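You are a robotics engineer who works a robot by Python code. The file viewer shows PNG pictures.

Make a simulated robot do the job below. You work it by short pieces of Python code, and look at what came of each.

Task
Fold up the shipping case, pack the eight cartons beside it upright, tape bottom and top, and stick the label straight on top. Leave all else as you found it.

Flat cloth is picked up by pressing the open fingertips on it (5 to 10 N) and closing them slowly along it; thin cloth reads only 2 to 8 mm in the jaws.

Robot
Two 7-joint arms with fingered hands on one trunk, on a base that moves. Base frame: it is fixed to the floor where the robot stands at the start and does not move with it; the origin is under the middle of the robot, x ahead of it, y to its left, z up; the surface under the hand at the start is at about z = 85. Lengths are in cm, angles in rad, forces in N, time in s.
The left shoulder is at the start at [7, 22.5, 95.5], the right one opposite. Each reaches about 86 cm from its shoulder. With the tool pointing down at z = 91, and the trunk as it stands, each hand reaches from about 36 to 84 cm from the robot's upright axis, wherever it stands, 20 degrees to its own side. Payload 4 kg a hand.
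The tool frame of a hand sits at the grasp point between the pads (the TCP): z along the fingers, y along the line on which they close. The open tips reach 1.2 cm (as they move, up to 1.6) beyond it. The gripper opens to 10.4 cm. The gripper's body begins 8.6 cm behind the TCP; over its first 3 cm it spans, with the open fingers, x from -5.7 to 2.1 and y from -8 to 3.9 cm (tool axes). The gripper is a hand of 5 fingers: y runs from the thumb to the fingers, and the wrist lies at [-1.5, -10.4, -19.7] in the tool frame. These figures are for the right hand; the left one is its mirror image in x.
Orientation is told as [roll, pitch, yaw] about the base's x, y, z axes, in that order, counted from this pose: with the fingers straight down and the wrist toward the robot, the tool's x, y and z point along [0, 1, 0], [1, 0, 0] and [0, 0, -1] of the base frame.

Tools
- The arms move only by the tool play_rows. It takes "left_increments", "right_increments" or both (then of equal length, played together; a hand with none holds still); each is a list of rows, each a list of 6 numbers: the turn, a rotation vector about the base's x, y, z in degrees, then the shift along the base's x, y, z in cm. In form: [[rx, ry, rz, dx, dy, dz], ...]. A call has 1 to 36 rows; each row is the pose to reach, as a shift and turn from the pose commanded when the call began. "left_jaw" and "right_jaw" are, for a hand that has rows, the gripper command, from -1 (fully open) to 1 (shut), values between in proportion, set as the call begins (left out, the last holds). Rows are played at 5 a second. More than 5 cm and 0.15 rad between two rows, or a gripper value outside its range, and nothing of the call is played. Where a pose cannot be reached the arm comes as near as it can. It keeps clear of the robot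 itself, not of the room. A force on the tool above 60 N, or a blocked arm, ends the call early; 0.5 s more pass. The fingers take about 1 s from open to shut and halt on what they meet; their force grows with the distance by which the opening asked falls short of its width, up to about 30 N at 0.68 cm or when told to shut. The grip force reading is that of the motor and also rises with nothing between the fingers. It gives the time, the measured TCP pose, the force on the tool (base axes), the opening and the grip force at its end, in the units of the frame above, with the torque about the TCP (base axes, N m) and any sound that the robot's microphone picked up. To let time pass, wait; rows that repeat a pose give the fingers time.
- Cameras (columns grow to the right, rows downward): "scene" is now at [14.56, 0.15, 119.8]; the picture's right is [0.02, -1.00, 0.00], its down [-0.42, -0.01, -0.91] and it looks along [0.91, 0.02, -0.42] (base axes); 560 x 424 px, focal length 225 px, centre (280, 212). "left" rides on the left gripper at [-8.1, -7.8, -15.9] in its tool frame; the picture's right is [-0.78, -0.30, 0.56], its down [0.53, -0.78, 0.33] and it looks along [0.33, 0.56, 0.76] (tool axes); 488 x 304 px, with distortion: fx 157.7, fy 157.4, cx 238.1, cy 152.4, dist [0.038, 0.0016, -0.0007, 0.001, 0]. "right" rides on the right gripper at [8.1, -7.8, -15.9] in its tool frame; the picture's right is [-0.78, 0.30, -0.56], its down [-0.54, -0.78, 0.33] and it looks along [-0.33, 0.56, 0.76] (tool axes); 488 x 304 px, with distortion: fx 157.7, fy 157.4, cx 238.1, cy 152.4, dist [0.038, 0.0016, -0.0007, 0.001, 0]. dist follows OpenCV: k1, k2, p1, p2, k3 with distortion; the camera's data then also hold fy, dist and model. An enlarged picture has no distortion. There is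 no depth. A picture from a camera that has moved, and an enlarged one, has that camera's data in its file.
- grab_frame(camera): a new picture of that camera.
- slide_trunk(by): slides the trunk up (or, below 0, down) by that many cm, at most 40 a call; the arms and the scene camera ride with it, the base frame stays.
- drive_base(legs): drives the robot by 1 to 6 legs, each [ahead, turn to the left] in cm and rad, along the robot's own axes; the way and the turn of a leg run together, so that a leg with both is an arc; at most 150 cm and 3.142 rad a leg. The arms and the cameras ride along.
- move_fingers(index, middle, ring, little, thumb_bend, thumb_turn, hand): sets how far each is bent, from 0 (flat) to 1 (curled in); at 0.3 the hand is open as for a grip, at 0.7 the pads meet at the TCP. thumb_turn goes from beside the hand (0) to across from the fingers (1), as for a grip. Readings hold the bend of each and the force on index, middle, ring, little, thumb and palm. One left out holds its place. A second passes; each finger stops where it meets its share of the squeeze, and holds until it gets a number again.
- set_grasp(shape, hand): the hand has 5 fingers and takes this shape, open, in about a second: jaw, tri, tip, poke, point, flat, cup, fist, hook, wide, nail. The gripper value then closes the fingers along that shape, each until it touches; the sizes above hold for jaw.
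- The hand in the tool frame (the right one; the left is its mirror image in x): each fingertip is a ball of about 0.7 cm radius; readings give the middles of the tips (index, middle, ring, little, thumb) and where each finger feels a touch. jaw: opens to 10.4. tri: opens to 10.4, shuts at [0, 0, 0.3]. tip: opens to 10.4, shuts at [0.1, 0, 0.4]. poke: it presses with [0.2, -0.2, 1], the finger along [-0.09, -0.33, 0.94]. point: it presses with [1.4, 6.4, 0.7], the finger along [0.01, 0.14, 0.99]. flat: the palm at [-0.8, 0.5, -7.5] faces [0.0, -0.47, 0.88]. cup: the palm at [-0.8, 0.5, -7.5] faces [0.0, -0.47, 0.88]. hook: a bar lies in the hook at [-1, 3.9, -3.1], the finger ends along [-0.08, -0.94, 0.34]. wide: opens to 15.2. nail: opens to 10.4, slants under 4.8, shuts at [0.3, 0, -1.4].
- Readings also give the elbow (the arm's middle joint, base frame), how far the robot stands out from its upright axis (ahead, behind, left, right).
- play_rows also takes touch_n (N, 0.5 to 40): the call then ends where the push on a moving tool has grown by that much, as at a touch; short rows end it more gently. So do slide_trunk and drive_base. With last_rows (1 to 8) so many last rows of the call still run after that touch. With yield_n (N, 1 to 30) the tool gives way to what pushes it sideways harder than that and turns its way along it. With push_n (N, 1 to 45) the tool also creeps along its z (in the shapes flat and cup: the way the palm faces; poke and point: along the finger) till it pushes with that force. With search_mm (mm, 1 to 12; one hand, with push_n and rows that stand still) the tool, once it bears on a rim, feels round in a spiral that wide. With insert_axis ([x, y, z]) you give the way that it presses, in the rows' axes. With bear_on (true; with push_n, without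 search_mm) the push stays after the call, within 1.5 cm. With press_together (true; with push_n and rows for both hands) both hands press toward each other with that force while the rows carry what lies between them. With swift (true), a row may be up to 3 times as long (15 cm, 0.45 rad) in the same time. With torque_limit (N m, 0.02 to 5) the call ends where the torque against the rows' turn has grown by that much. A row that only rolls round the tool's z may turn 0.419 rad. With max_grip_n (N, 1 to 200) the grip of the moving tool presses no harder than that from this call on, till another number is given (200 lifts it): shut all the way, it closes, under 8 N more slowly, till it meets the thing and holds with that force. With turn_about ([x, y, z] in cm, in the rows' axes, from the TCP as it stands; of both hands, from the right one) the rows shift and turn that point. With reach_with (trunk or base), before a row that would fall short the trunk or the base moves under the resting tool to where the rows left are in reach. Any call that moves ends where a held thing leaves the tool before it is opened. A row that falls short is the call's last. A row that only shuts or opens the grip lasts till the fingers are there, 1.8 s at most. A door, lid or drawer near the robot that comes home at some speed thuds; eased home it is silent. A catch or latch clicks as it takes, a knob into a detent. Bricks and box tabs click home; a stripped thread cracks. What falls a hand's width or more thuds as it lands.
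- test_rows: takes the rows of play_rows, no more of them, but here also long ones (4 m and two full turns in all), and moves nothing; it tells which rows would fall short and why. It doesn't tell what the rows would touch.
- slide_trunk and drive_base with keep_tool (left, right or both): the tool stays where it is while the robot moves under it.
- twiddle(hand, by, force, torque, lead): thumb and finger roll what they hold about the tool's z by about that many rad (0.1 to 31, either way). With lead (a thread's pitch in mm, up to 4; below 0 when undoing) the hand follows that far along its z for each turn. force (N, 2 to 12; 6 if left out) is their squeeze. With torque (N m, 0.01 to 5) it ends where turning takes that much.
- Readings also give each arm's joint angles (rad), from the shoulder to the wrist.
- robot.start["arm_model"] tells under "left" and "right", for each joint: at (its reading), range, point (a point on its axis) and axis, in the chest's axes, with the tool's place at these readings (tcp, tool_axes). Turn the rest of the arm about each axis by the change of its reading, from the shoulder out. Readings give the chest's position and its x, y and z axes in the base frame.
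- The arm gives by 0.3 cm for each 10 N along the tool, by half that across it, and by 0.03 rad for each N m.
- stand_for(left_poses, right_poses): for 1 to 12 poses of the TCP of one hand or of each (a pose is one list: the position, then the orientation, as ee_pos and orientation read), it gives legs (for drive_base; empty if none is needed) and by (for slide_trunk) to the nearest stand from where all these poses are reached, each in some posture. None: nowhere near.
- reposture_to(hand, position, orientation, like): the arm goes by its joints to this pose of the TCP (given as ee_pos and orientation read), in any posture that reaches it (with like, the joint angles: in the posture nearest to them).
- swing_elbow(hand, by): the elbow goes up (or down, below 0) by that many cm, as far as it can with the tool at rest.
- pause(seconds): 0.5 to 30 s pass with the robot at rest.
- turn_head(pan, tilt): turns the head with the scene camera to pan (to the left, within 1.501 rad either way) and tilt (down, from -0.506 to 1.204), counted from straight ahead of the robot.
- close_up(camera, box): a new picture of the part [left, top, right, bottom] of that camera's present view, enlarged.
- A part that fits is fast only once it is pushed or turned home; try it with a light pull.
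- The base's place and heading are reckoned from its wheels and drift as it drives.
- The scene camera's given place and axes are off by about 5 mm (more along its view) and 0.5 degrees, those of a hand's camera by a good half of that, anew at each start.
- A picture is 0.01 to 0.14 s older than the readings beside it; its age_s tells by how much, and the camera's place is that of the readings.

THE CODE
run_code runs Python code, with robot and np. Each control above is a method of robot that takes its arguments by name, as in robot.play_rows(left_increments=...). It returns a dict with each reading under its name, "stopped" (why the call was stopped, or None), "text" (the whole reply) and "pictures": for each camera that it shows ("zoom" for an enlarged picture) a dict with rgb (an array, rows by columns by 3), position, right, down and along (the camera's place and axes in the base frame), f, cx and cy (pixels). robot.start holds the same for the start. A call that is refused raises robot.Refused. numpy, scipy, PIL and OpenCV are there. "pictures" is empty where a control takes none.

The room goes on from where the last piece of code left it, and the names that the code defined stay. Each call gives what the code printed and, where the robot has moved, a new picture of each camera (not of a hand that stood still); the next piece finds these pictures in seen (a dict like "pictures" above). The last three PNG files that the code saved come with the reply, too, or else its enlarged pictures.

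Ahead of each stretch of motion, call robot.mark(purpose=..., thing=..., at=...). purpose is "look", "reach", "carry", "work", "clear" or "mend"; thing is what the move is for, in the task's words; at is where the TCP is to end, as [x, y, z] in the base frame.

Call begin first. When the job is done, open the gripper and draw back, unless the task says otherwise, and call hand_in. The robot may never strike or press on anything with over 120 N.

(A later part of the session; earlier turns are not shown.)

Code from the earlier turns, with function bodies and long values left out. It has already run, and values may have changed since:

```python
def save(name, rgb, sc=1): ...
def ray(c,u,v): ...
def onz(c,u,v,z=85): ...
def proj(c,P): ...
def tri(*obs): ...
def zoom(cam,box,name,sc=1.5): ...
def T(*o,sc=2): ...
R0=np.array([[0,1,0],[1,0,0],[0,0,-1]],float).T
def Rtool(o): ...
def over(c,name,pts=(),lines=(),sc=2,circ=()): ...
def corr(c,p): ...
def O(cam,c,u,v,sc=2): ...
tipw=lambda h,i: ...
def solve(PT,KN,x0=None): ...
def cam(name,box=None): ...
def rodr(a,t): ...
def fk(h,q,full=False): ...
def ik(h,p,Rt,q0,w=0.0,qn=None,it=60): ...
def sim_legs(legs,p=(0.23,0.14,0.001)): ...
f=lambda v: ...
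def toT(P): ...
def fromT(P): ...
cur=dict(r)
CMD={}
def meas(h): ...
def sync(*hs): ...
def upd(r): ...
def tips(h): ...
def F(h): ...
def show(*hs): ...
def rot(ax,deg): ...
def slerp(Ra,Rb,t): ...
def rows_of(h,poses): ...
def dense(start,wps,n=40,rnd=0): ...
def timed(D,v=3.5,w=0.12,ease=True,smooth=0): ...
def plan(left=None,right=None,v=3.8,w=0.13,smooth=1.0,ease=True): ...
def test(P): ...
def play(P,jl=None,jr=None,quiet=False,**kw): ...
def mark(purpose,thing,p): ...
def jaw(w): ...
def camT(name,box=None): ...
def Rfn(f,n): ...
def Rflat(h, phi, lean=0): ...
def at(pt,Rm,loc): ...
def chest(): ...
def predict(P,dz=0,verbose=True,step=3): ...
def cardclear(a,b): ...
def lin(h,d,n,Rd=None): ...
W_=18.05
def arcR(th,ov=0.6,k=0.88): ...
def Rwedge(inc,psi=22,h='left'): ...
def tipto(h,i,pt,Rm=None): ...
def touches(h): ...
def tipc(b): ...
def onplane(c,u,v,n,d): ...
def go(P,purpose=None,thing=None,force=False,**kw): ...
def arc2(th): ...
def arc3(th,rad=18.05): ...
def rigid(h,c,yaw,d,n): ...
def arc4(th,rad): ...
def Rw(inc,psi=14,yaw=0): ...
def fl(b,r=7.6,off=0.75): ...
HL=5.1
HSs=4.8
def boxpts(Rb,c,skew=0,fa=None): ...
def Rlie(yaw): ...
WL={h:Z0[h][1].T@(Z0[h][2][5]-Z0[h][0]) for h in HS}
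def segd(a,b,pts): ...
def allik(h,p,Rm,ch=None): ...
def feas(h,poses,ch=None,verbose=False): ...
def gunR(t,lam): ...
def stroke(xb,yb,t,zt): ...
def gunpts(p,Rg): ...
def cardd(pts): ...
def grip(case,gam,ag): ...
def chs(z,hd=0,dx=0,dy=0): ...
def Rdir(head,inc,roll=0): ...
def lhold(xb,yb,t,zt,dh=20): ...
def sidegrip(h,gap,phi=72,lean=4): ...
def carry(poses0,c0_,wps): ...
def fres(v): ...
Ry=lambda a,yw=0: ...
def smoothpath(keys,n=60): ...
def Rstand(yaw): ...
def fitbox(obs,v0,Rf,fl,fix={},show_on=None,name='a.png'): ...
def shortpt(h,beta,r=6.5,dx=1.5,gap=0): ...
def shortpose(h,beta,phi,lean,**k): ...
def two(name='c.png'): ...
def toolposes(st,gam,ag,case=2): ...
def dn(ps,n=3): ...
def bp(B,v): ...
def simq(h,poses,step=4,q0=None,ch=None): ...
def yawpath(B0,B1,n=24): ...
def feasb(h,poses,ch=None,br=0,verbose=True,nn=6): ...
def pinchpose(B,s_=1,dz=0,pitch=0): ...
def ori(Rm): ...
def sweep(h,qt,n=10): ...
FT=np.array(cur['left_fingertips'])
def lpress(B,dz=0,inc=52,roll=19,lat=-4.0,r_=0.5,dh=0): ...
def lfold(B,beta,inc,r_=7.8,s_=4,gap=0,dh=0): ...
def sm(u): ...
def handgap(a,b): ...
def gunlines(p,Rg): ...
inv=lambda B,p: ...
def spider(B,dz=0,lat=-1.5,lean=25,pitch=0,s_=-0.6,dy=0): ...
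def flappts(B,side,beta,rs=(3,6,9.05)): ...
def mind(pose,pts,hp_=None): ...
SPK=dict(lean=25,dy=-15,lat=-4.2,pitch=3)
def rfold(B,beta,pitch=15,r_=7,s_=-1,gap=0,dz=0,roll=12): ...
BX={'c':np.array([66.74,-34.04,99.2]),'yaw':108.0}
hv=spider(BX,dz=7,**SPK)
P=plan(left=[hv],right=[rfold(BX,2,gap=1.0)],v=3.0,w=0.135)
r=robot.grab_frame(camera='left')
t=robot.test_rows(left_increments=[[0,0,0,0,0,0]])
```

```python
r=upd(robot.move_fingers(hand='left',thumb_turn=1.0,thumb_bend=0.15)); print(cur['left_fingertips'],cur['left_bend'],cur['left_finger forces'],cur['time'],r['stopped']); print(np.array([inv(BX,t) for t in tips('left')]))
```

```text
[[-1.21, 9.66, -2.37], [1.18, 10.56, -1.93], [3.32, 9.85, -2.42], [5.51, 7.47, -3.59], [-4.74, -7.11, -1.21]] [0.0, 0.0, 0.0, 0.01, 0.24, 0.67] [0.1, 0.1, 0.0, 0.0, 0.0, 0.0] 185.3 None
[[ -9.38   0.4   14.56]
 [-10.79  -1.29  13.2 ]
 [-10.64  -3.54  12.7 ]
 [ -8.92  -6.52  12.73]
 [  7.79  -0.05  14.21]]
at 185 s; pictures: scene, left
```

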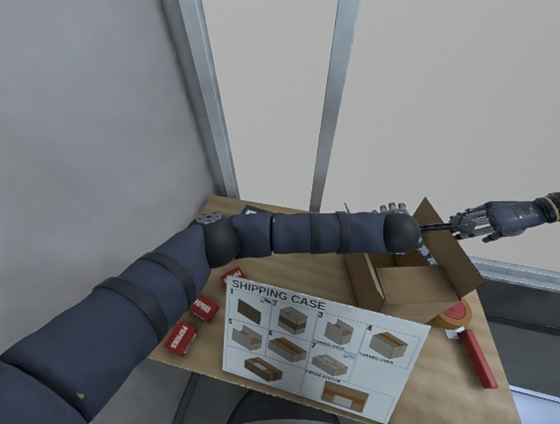

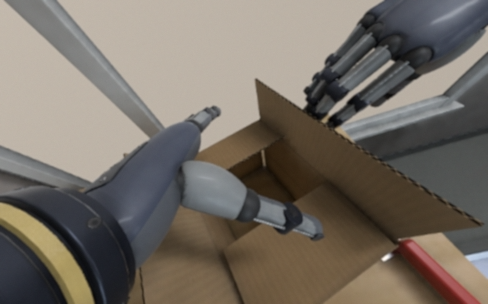

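```python
THL=np.array(cur['left_fingertips'][4])
def spider2(B,dz,pitch=7.5,s_=-9.7,lat=-3.9):
    Rm=rot('z',B['yaw']-90)@rot('y',-pitch)@rot('z',-15)@rot('x',-25)@R0
    return at(bp(B,[s_,lat,HSs+0.95+dz]),Rm,FT[2])
p,Rm=spider2(BX,-1.2); print(np.array([inv(BX,p+Rm@t) for t in cur['left_fingertips']]), p+Rm@WL['left'])
mark('work','short flaps of the shipping case',p)
upd(robot.swing_elbow(hand='left',by=7)); 
P=plan(left=[spider2(BX,2.0)],v=2.0); P['left']+=[spider2(BX,z) for z in (1.0,0.2,-0.5,-1.2)]
_=predict(P,step=4)
r=go(P); print(np.array([inv(BX,t) for t in tips('left')]),cur['left_bend'])
cz=camT('scene',[325,180,505,340]); over(cz,'b.png')
```

```text
[[-8.22  0.04  6.24]
 [-9.77 -1.64  5.02]
 [-9.7  -3.9   4.55]
 [-8.04 -6.91  4.47]
 [ 8.85 -0.74  4.44]] [ 52.3  -23.36 117.7 ]
l 3 e0.0 el [ 47.23   6.07 130.14] wr [ 52.53 -23.34 121.65] card 6.1 [ 1.31 -0.27 -1.86  1.35  0.48 -1.03  2.  ]
l 7 e0.0 el [ 46.61   5.53 128.33] wr [ 52.3  -23.36 118.4 ] card 3.4 [ 1.25 -0.28 -1.91  1.3   0.41 -0.99  2.03]
l 8 e0.0 el [ 46.46   5.39 127.93] wr [ 52.3  -23.36 117.7 ] card 2.9 [ 1.24 -0.29 -1.92  1.28  0.4  -0.98  2.03]
l p [ 65.27 -31.78 102.11] err [-0.04  0.04  0.52] 1.1deg F [-1.91  0.09  9.8 ] w 15.57 ff [0.0, 0.0, 2.7, 3.6, 3.3, 0.0] el [ 43.12   5.76 121.03] q [0.986, -0.241, -1.621, 1.286, 0.209, -1.072, 1.714]
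[[-8.11  0.08  6.87]
 [-9.69 -1.6   5.7 ]
 [-9.69 -3.86  5.44]
 [-8.16 -6.82  5.37]
 [ 7.97 -3.75  2.67]] [0.0, 0.0, 0.0, 0.0, 0.22, 0.94]
at 189 s; pictures: scene, left, b.png
```

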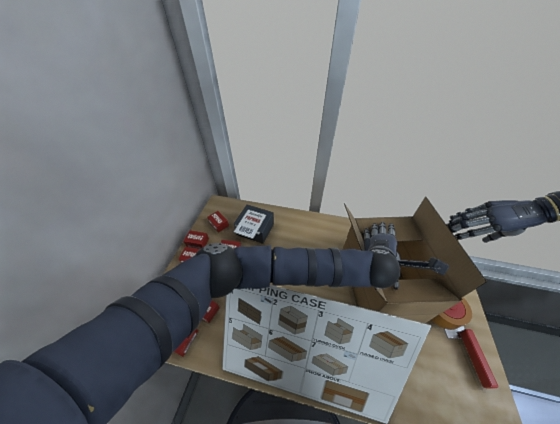

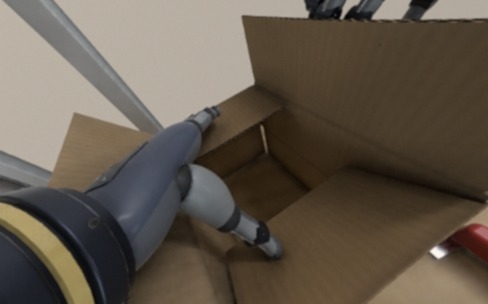

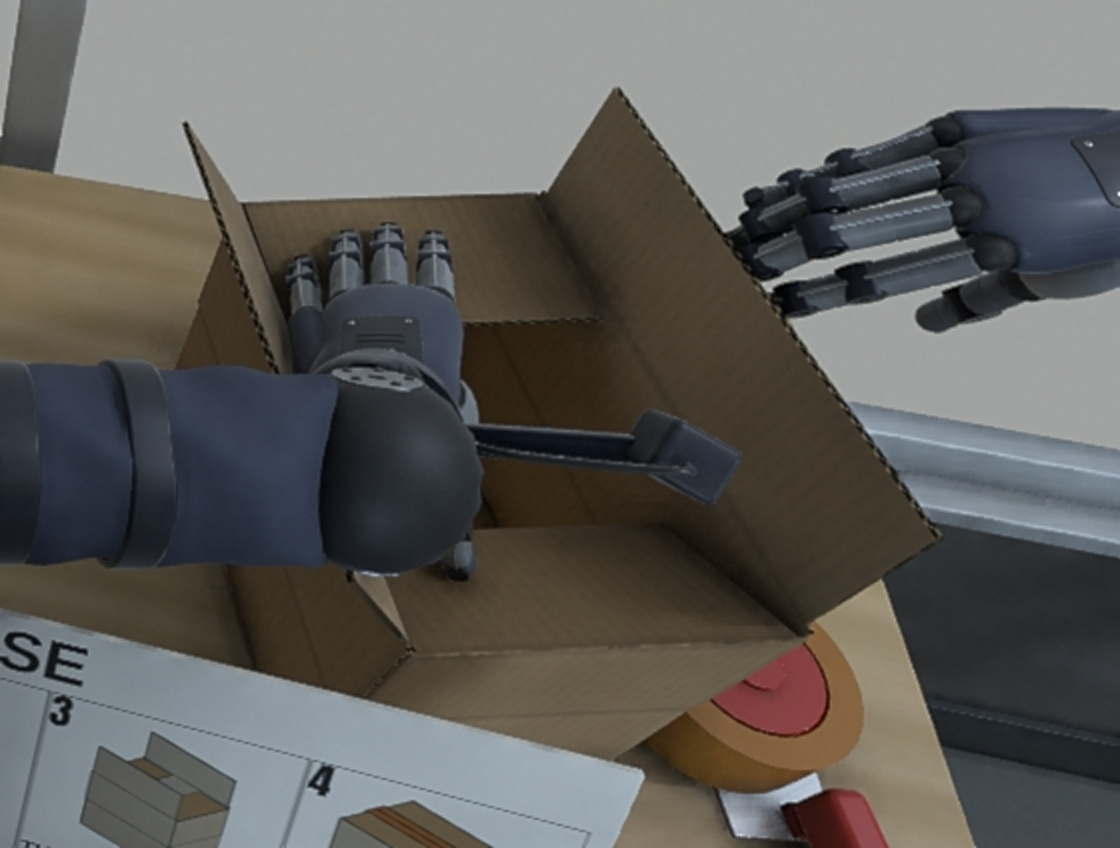

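```python
bs=[3,9,16,24,32,40,48,56]
P={'right':[rfold(BX,0,gap=0.3)]+[rfold(BX,b,r_=7-0.4*b/56) for b in bs]}
r=go(P,'work','long flap of the shipping case'); show('left')
cz=camT('scene',[325,180,505,340]); over(cz,'b.png'); print([None if t is None else inv(BX,t) for t in touches('right')])
```

```text
r p [ 69.57 -43.13 107.64] err [-0.02  0.19  0.15] 0.6deg F [ 0.48 -4.83  3.1 ] w 10.16 ff [1.6, 3.1, 0.1, 0.0, 0.0, 0.0] el [ 42.65 -62.13 132.85] q [0.998, 1.279, -1.279, 1.253, 2.468, -1.333, -2.019]
l p [ 65.43 -31.63 101.61] err [0.11 0.18 0.02] 0.6deg F [-0.53  2.51  4.  ] w 15.63 ff [0.1, 0.0, 2.9, 0.0, 2.1, 0.0] el [ 43.08   6.34 120.71] q [0.979, -0.237, -1.621, 1.283, 0.204, -1.066, 1.723]
[array([0.8 , 3.19, 9.32]), array([-0.76,  2.87, 11.35]), None, None, None]
at 191 s; pictures: scene, right, left, b.png
```

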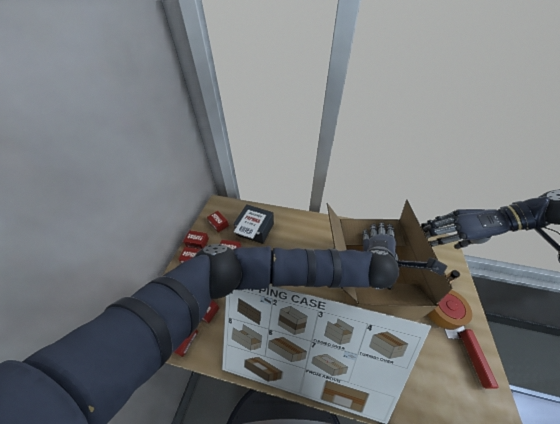

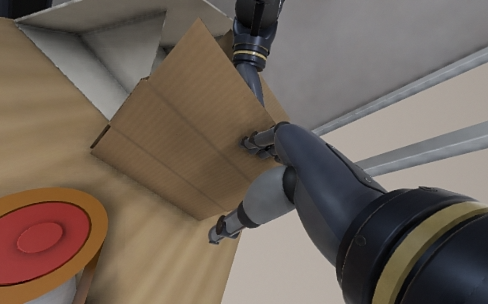

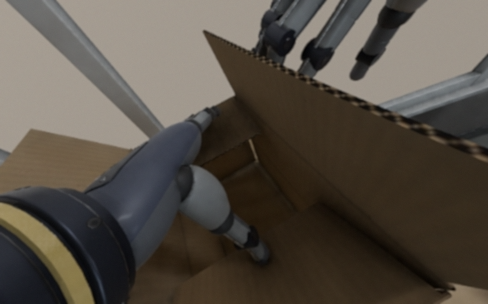

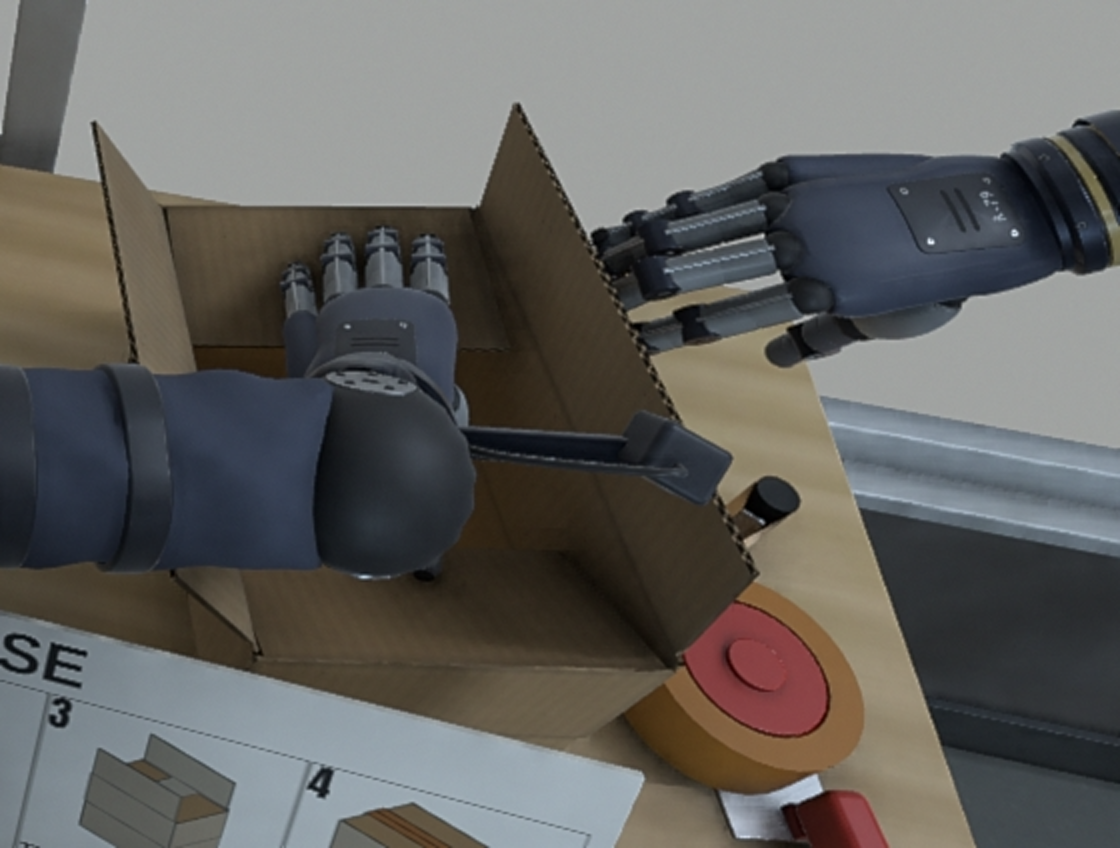

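```python
cl=camT('left'); cr=camT('right'); two()
obs=[(('y+',1,1,'t'),cz,759,574),(('y+',1,-1,'t'),cz,519,102),(('y-',1,-1,'t'),cz,92,123),(('y-',1,1,'t'),cz,173,578),(('x+',1,-1,'w'),cz,258,660),(('x+',1,1,'w'),cz,676,668),(('x-',1,1,'t'),cz,510,349),(('x+',1,1,'t'),cz,568,552),(('x-',1,1,'w'),cz,474,208),(('x-',1,-1,'w'),cz,163,207),(('x+',-1,1,'w'),cz,590,736),
(('y+',1,-1,'ti'),cl,406,61),(('y-',1,-1,'ti'),cl,62,256),(('y+',1,1,'t'),cr,396,35),(('y+',1,1,'w'),cr,298,157),(('y+',-1,1,'w'),cr,219,254)]
v,Pn=fitbox(obs,[65.5,-29,99.0,104,2.4,0,0,15,-31,125,100],Rstand,[('y+',1),('y-',1),('x+',1),('x-',1)],show_on=cz)
BX={'c':v[:3].copy(),'yaw':v[3]}
print(np.array([inv(BX,t) for t in tips('left')]),np.array([inv(BX,t) for t in tips('right')])); print('feet',inv(BX,onz(cr,183/2,300/2,85)),inv(BX,onz(cr,398/2,440/2,85)))
```

```text
fit [ 64.9  -29.18  99.37 103.55   2.22  -2.53  -0.65   8.05 -31.25 126.57  99.47] res 3.8
[[ -8.96   4.43   6.16]
 [-10.39   2.63   4.96]
 [-10.16   0.31   4.7 ]
 [ -8.36  -2.45   4.49]
 [  7.12   0.72   1.62]] [[-0.26  9.14  9.45]
 [-1.97  8.97  9.78]
 [-3.43  8.92 10.37]
 [-4.77  9.76 12.26]
 [-1.84 20.42  6.44]]
feet [ 13.6    8.97 -14.37] [-12.27   9.48 -14.37]
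at 191 s; pictures: c.png, a.png
```

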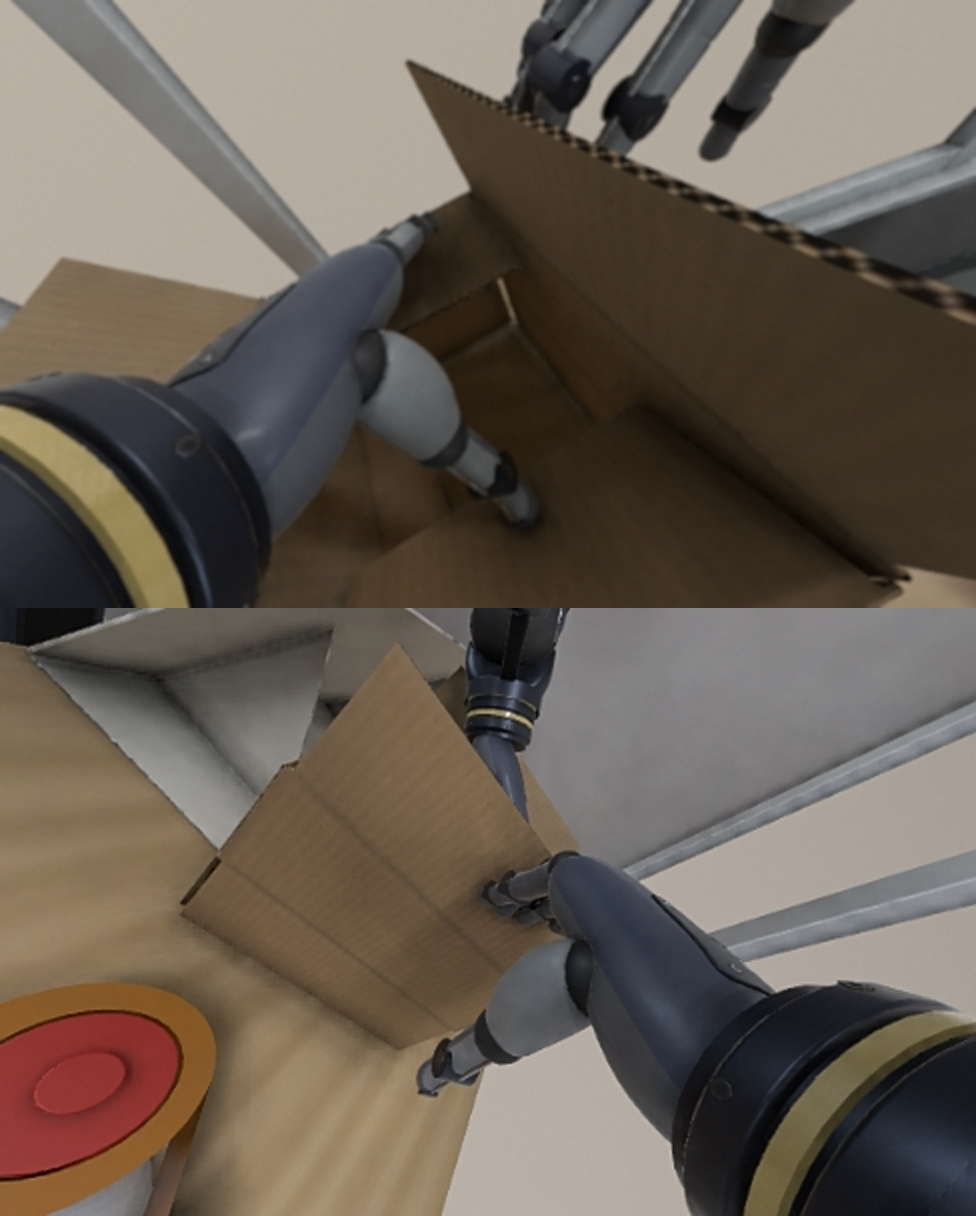

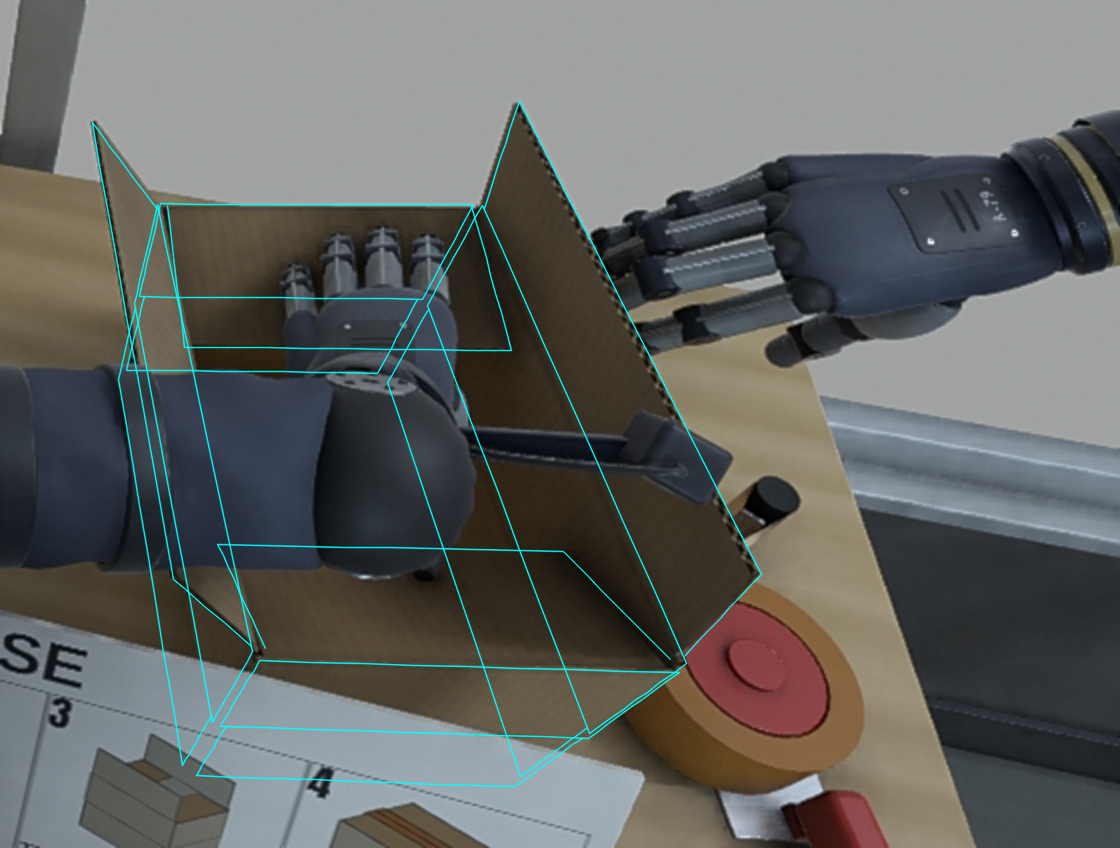

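```python
BX={'c':np.array([65.0,-29.6,99.2]),'yaw':103.6}
def pinchp(B,beta=0,s_=-2,r_=7.7,pitch=0,dz=0,dyaw=3):
    b=np.radians(beta)
    return at(bp(B,[s_,W_/2+0.15-r_*np.sin(b),HL+r_*np.cos(b)+dz]),rot('z',B['yaw']+dyaw)@rot('y',-pitch)@R0,[0,-0.2,0.3])
sync(); pr,Rr=CMD['right']; pl,Rl=CMD['left']; lf=rot('z',BX['yaw'])@[1,0,0]
up=pinchp(BX,dz=4.6,pitch=5)
WR=[(pr-0.8*lf+[0,0,2],Rr),(pr+[0,0,7.6],slerp(Rr,up[1],.5)),up]
WL_=[(pl+[0,0,2],Rl),(pl+[0,0,5]+1.5*lf,Rl),(pl+[0,0,6]+3.2*lf,Rl)]
P=plan(left=WL_,right=WR,v=2.2); print(test(P)); _=predict(P,step=4)
print([round(handgap(a,b),1) for a,b in zip(P['left'],P['right'])], handgap(P['left'][-1],pinchp(BX)))
print(np.array([inv(BX,a+b@[-1.1,2.7,0.6]) for a,b in P['right']]))
print(onz(cr,218*1.0/2,(847-608)/2,85.3))
```

```text
every row is in reach
l 3 e0.0 el [ 44.2    8.01 122.5 ] wr [ 52.01 -22.06 122.05] card 4.6 [ 1.04 -0.19 -1.57  1.42  0.27 -1.16  1.69]
l 7 e0.0 el [ 44.49  10.09 122.97] wr [ 51.56 -20.15 123.68] card 5.3 [ 1.07 -0.13 -1.55  1.52  0.29 -1.21  1.68]
r 3 e0.0 el [ 42.59 -62.4  134.96] wr [ 72.94 -56.8  131.43] card 24.3 [ 1.16  1.3  -1.26  1.33  2.34 -1.45 -1.76]
r 7 e0.0 el [ 45.14 -60.77 135.42] wr [ 73.93 -49.08 135.66] card 23.7 [ 1.28  1.22 -1.27  1.45  2.19 -1.47 -1.44]
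[np.float64(11.9), np.float64(12.3), np.float64(12.5), np.float64(12.5), np.float64(12.2), np.float64(11.6), np.float64(10.7), np.float64(10.3)] 7.155538068024713
[[-2.22 11.82  9.78]
 [-2.23 11.97 11.56]
 [-2.23 11.83 13.31]
 [-2.26 11.4  14.94]
 [-2.38 10.39 16.07]
 [-2.59  8.8  16.7 ]
 [-2.84  7.01 17.15]
 [-2.95  6.21 17.35]]
[ 49.65 -34.83  85.3 ]
at 191 s; pictures: scene
```

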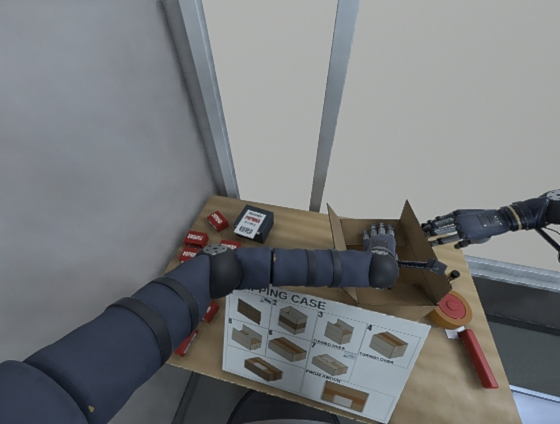

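```python
r=go(P,'mend','long flap of the shipping case',jr=jaw(4.0))
cz=camT('scene',[315,180,495,340]); over(cz,'b.png'); cl=camT('left'); cr=camT('right'); two()
```

```text
STOP stopped in row 4 (left hand): the held thing left the tool; the commanded pose is now the measured one
l p [ 65.18 -31.73 103.6 ] err [0. 0. 0.] 0.0deg F [-1.25 -0.92  1.7 ] w 15.42 ff [0.2, 0.0, 0.0, 0.1, 1.7, 0.1] el [ 43.4    6.84 121.33] q [0.997, -0.229, -1.587, 1.332, 0.236, -1.108, 1.695]
r p [ 69.63 -43.58 109.74] err [0. 0. 0.] 0.0deg F [-0.21 -0.07 -1.  ] w 4.46 ff [0.1, 0.0, 0.0, 0.0, 0.1, 0.1] el [ 42.13 -62.35 133.8 ] q [1.026, 1.299, -1.248, 1.279, 2.435, -1.365, -1.96]
  >> stopped in row 4 (left hand): the held thing left the tool; the commanded pose is now the measured one
at 192 s; pictures: scene, right, left, b.png, c.png
```

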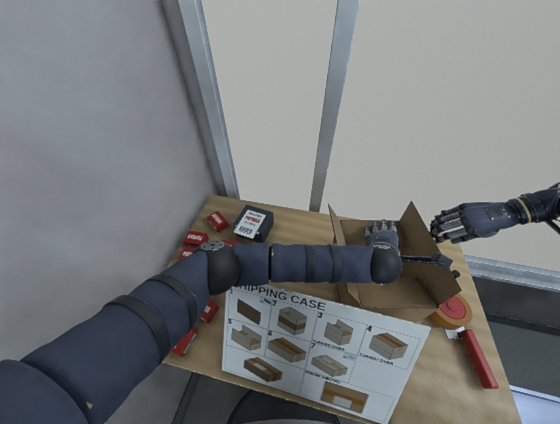

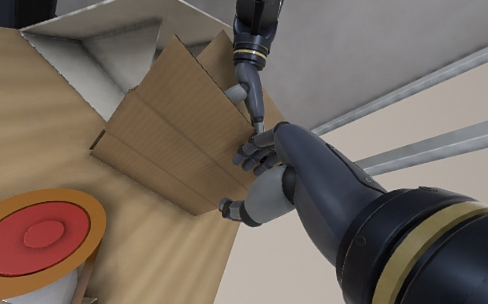

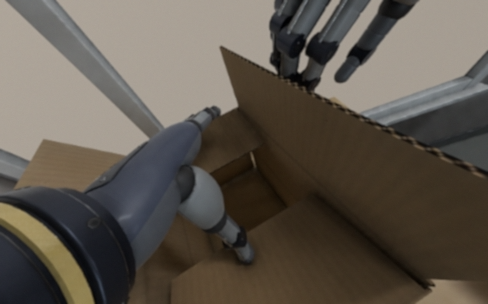

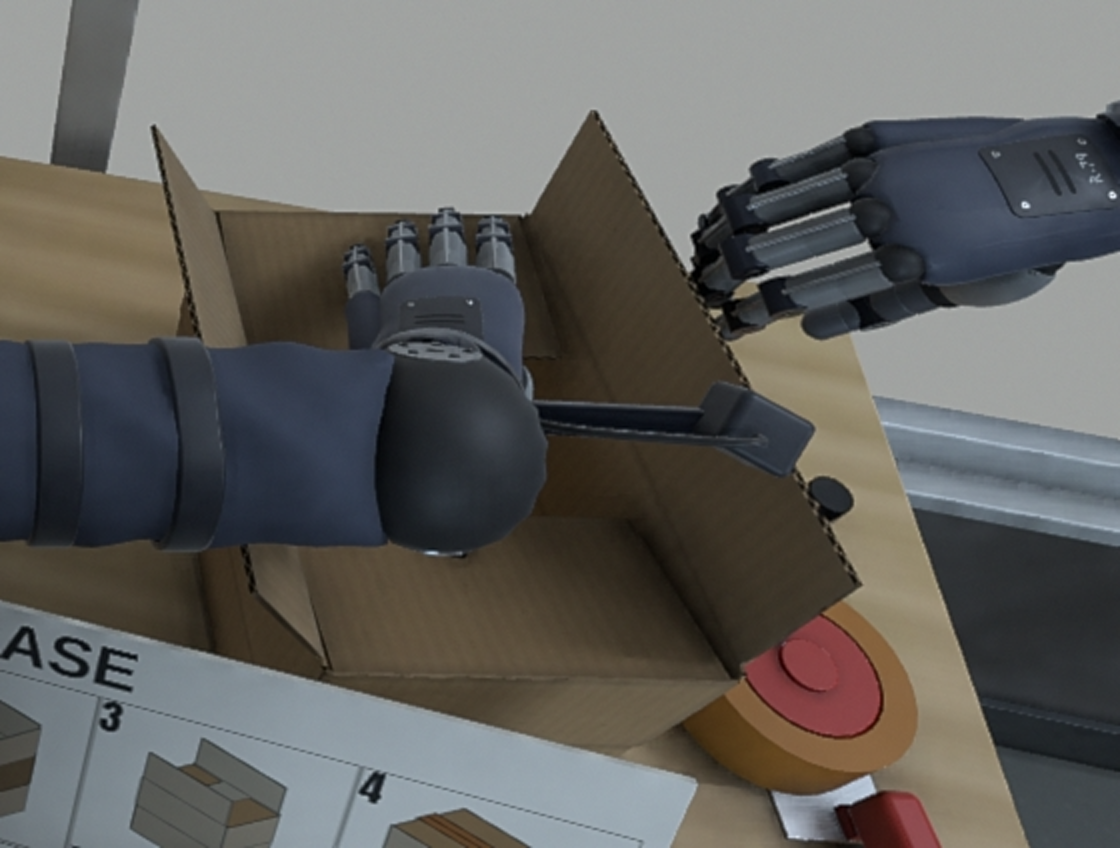

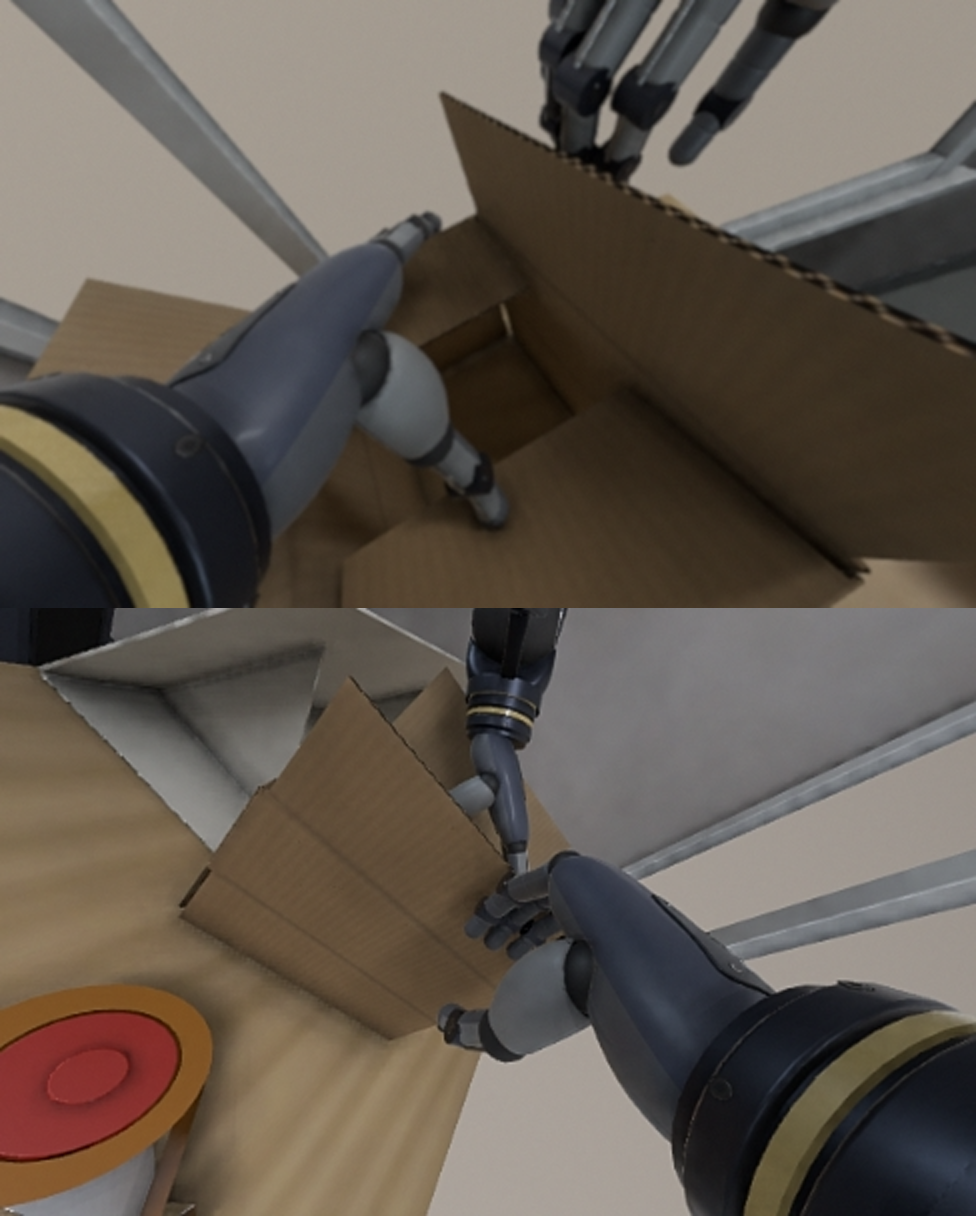

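```python
obs=[(('y+',1,1,'t'),cz,862,584),(('y+',1,-1,'t'),cz,596,110),(('y-',1,-1,'t'),cz,152,126),(('y-',1,1,'t'),cz,250,594),(('x+',1,-1,'w'),cz,328,674),(('x+',1,1,'w'),cz,739,680),(('x-',1,1,'t'),cz,556,357),(('x+',1,1,'t'),cz,630,519),(('x-',1,1,'w'),cz,523,215),(('x-',1,-1,'w'),cz,219,212),(('x+',-1,1,'w'),cz,633,746),
(('y+',1,-1,'ti'),cl,440,94),(('y-',1,-1,'ti'),cl,87,279),(('y+',1,1,'t'),cr,350,68),(('y+',1,1,'w'),cr,274,175),(('y+',-1,1,'w'),cr,213,261),(('y+',-1,1,'t'),cr,183,308),(('y+',-1,-1,'t'),cr,392,432)]
v,Pn=fitbox(obs,[65.5,-29,99.0,104,2.4,0,0,0,-31,115,100],Rstand,[('y+',1),('y-',1),('x+',1),('x-',1)],show_on=cz)
print('card corner',onz(cz,697/2,780/2,111.8))
BX={'c':np.array([v[0],v[1],99.2]),'yaw':v[3]}
pr,Rr=CMD['right']; pl,Rl=CMD['left']
up=pinchp(BX,dz=4.6,pitch=5)
P=plan(left=[(pl+[0,0,1.5],Rl),(pl+[0.3,0,3.2]+1.5*lf,Rl),(pl+[0.5,0,4]+3.2*lf,Rl)],right=[(pr+[0,0,4],slerp(Rr,up[1],.2)),(pr+[0,0,6],slerp(Rr,up[1],.5)),up],v=2.4)
print(np.array([inv(BX,a+b@[-1.1,2.9,0.6]) for a,b in P['right']]))
```

```text
fit [ 64.37 -29.19  99.46 104.75   1.57   0.57   0.23   1.77 -32.39 109.19 102.71] res 4.0
card corner [ 45.88 -34.88 111.8 ]
[[-2.43 12.28 12.02]
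 [-2.43 12.28 14.02]
 [-2.45 11.96 15.62]
 [-2.53 10.86 16.57]
 [-2.69  8.99 16.98]
 [-2.86  6.93 17.25]
 [-2.94  6.01 17.37]]
at 192 s; pictures: a.png
```

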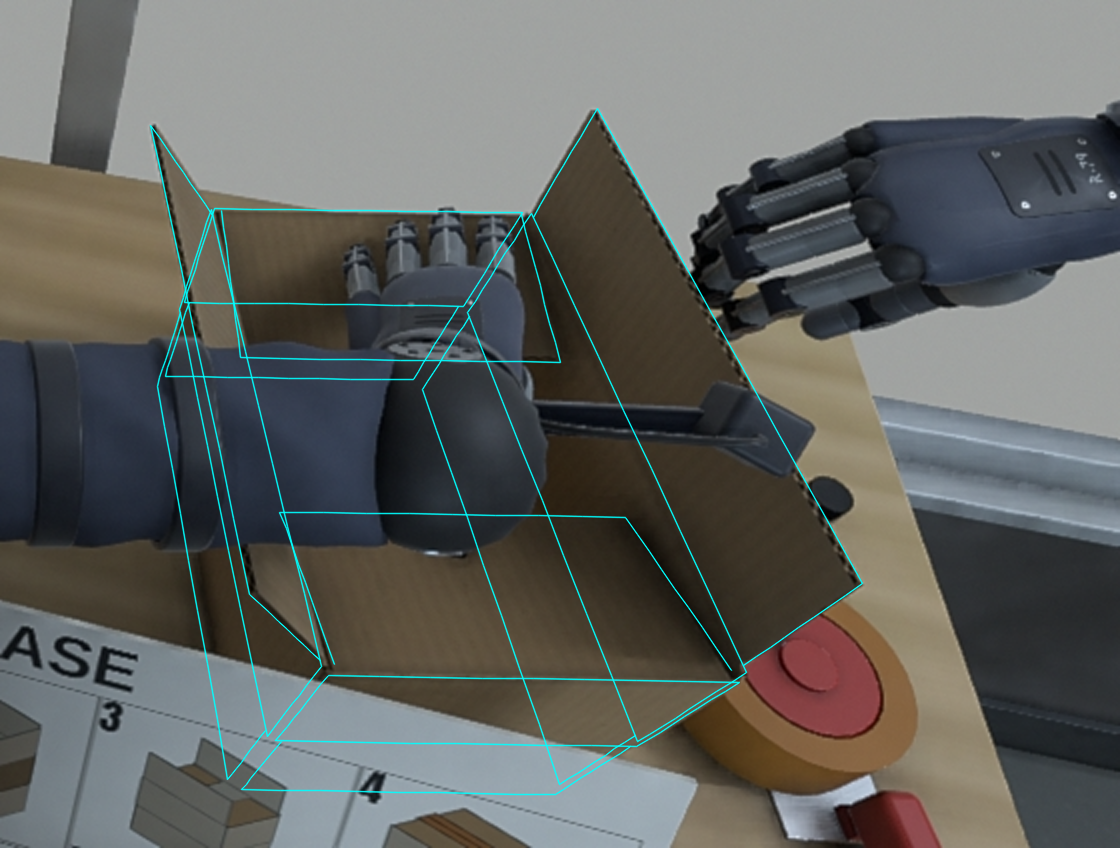

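```python
pin=pinchp(BX,beta=1.5,pitch=0)
P['right']+= [ (up[0]+(pin[0]-up[0])*u,slerp(up[1],pin[1],u)) for u in (0.3,0.7,0.93,1.0)]; P['left']+=[P['left'][-1]]*4
r=go(P,'mend','long flap of the shipping case')
if not r['stopped']:
    r=play({'right':[pin]},jr=1.0,max_grip_n=14); print([None if t is None else inv(BX,t) for t in touches('right')])
cz=camT('scene',[315,180,495,340]); over(cz,'b.png')
```

```text
l p [ 65.15 -28.53 107.46] err [ 0.23  0.09 -0.14] 0.2deg F [ 0.51 -1.29  0.4 ] w 15.65 ff [0.0, 0.0, 0.0, 0.0, 0.0, 0.1] el [ 44.38   9.92 122.95] q [1.058, -0.127, -1.541, 1.506, 0.298, -1.192, 1.67]
r p [ 68.67 -37.09 112.47] err [0.14 0.07 0.17] 0.3deg F [-0.32  0.55  0.3 ] w 3.97 ff [0.0, 0.0, 0.0, 0.0, 0.1, 0.0] el [ 45.44 -60.26 134.41] q [1.204, 1.196, -1.279, 1.51, 2.077, -1.389, -1.424]
r p [ 68.68 -37.09 112.47] err [0.15 0.08 0.17] 0.3deg F [ 0.29 -0.75  0.5 ] w 0.21 ff [4.6, 1.3, 2.1, 0.1, 8.5, 0.0] el [ 45.44 -60.26 134.41] q [1.204, 1.196, -1.279, 1.51, 2.077, -1.388, -1.426]
[array([-1.42,  8.76, 12.86]), array([-3.21,  8.72, 12.91]), array([-4.88,  8.68, 13.08]), None, array([-2.2 ,  8.96, 12.95])]
at 197 s; pictures: scene, right, left, b.png
```

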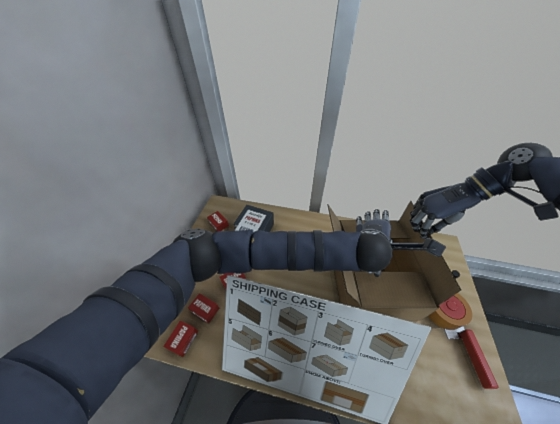

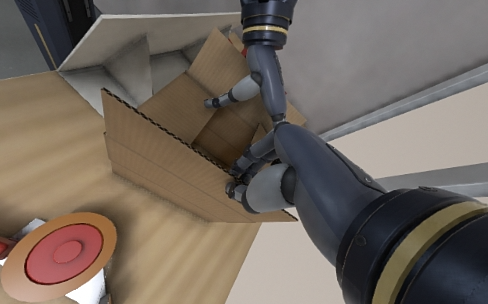

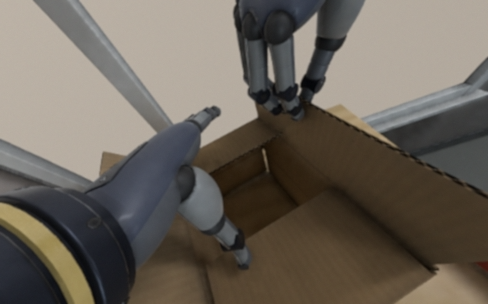

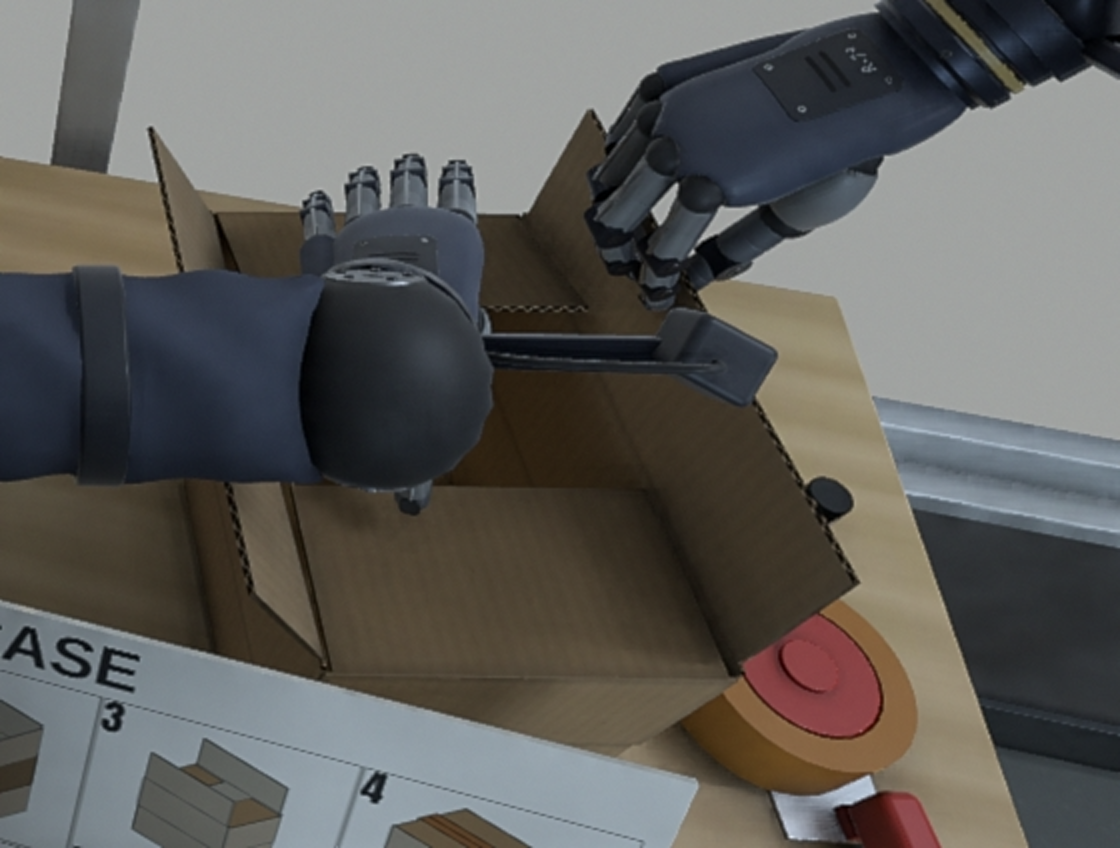

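```python
B0=BX; BX={'c':np.array([67.0,-34.3,99.2]),'yaw':105.0}
pr,Rr=CMD['right']; d=BX['c']-B0['c']
hv=spider2(BX,4.5,pitch=2.5); pl,Rl=CMD['left']
us=[sm(u) for u in np.linspace(0,1,8)[1:]]
P={'right':[(pr+d*u+[0,0,0.15*np.sin(np.pi*u)],Rr) for u in us],'left':[(pl+(hv[0]-pl)*u,slerp(Rl,hv[1],u)) for u in us]}
r=go(P,'mend','shipping case')
cz=camT('scene',[315,180,495,340]); over(cz,'b.png'); cl=camT('left'); cr=camT('right'); two()
```

```text
r p [ 71.3  -42.06 112.58] err [0.14 0.22 0.28] 0.2deg F [ 0.04 -0.41 -0.3 ] w 0.0 ff [7.4, 2.6, 1.6, 0.0, 11.5, 0.0] el [ 46.47 -60.02 134.02] q [1.206, 1.175, -1.25, 1.299, 2.086, -1.508, -1.58]
l p [ 65.61 -32.08 108.19] err [ 0.06 -0.04 -0.01] 0.4deg F [ 0.2  -0.03 -0.9 ] w 15.65 ff [0.0, 0.1, 0.0, 0.1, 0.0, 0.0] el [ 44.78   6.91 123.63] q [1.073, -0.227, -1.491, 1.358, 0.429, -1.131, 1.569]
at 199 s; pictures: scene, right, left, b.png, c.png
```

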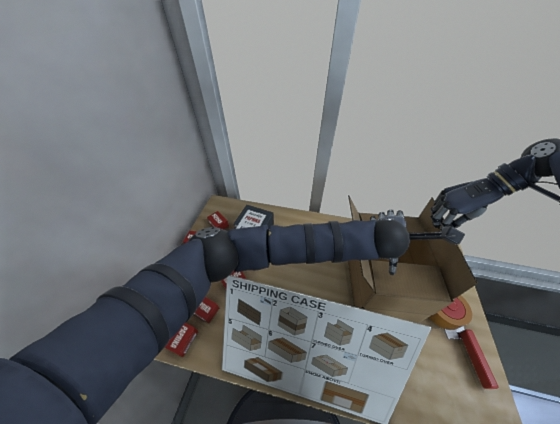

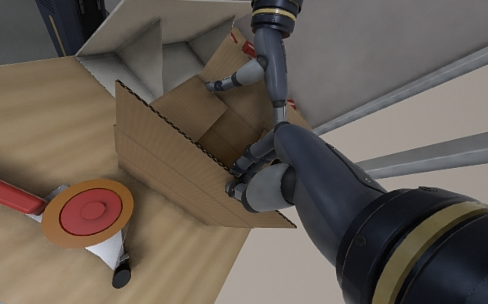

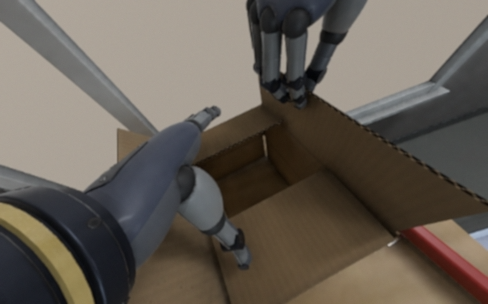

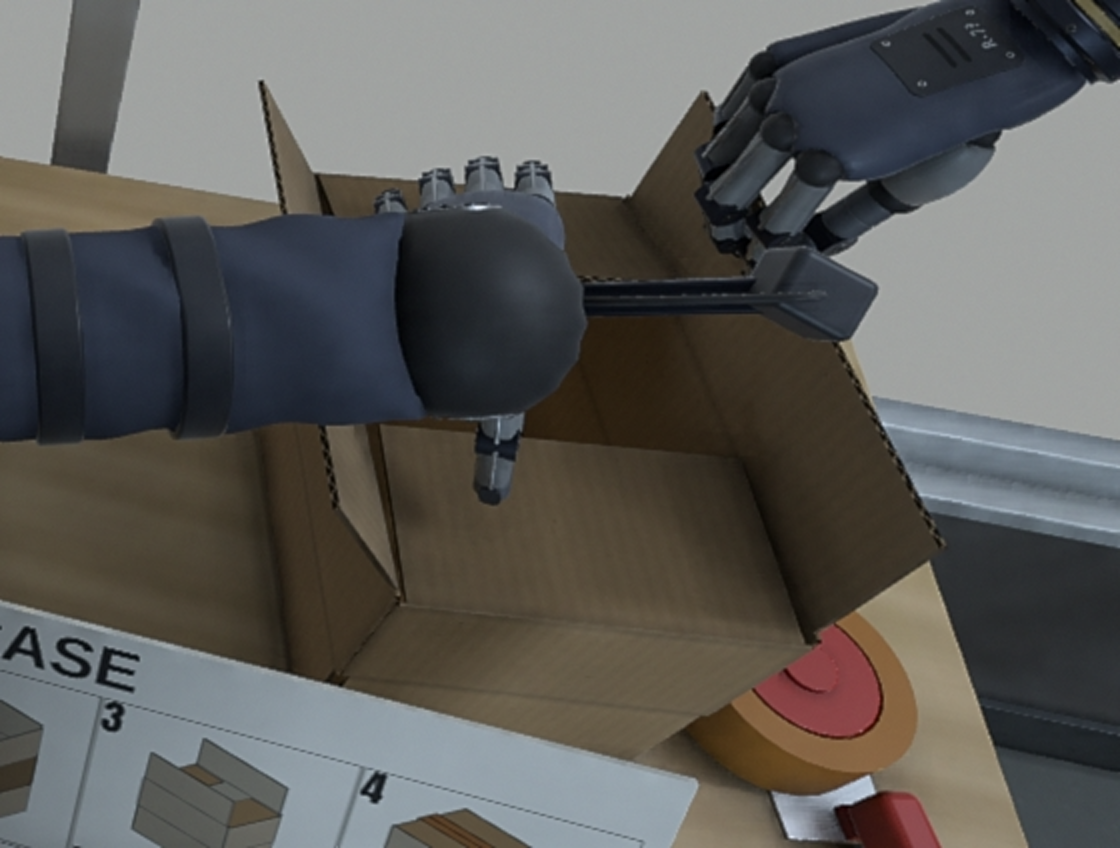

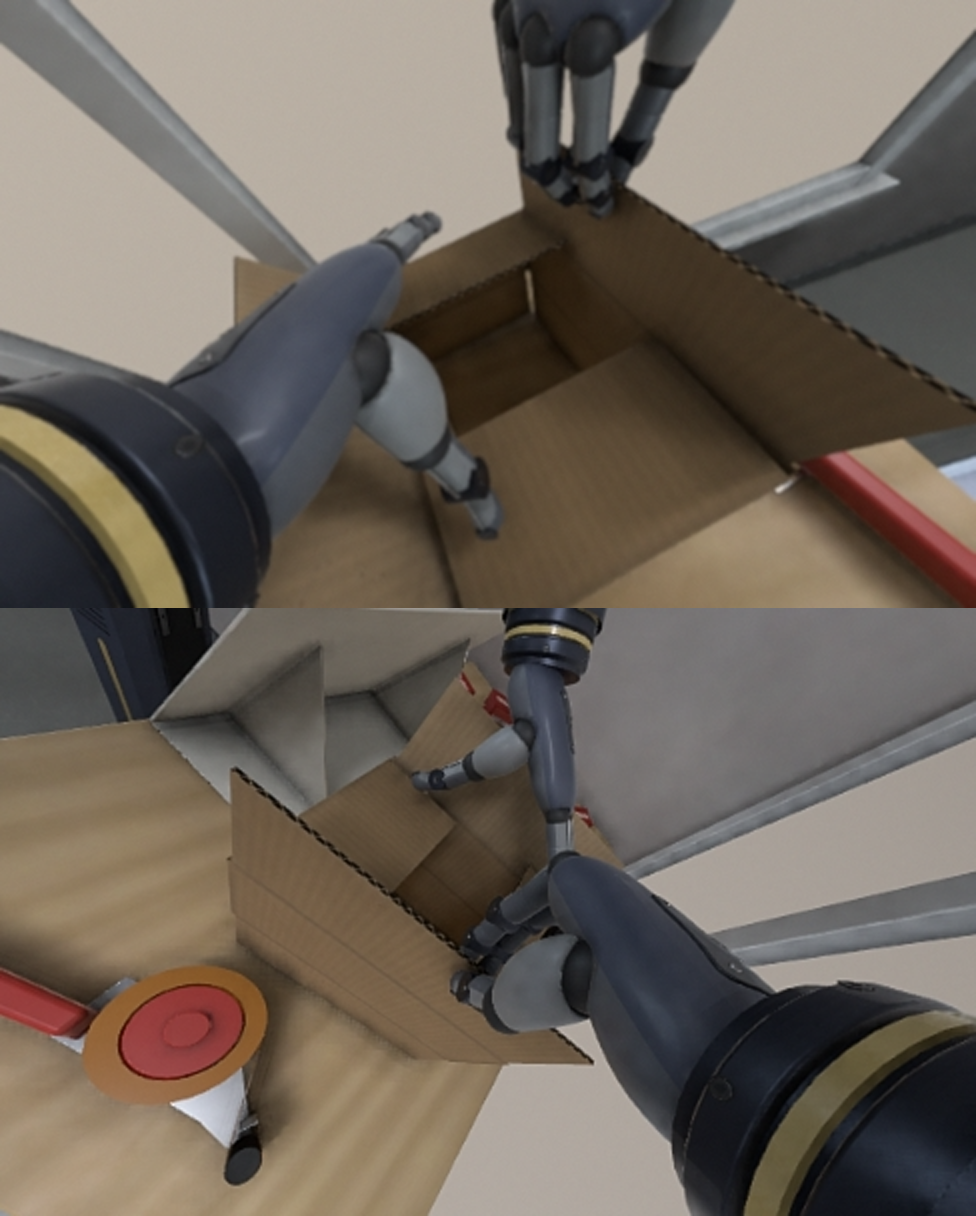

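```python
obs=[(('y+',1,1,'t'),cz,947,546),(('y+',1,-1,'t'),cz,706,90),(('y-',1,-1,'t'),cz,260,81),(('y-',1,1,'t'),cz,333,506),(('x+',1,-1,'w'),cz,403,602),(('x+',1,1,'w'),cz,806,645),(('x+',1,1,'t'),cz,741,459),(('x+',1,-1,'t'),cz,381,424),(('x-',1,1,'w'),cz,625,197),(('x-',1,-1,'w'),cz,317,174),(('x+',-1,1,'w'),cz,697,717),(('x+',-1,-1,'w'),cz,343,680),
(('y-',1,-1,'ti'),cl,234,257),(('x-',1,1,'t'),cl,562,245),(('y+',1,1,'t'),cr,231,161),(('y+',1,1,'w'),cr,231,250),(('y+',1,-1,'t'),cr,592,455),(('y+',-1,-1,'t'),cr,414,451),(('y-',1,1,'ti'),cr,466,53)]
v,Pn=fitbox(obs,[67,-34,99.0,104,2.4,0,0,0,-31,90,76],Rstand,[('y+',1),('y-',1),('x+',1),('x-',1)],show_on=cz)
print([Pn[(s_,-1,k,'t')] for s_ in ('y+','y-') for k in (1,-1)])
```

```text
fit [ 67.63 -33.6   99.56  99.36   1.2    1.44   0.94   1.9  -33.89  88.69  75.83] res 5.4
[array([ 56.17, -44.54,  85.32]), array([ 81.28, -40.39,  85.01]), array([ 53.51, -26.09,  85.83]), array([ 78.62, -21.94,  85.52])]
at 199 s; pictures: a.png
```

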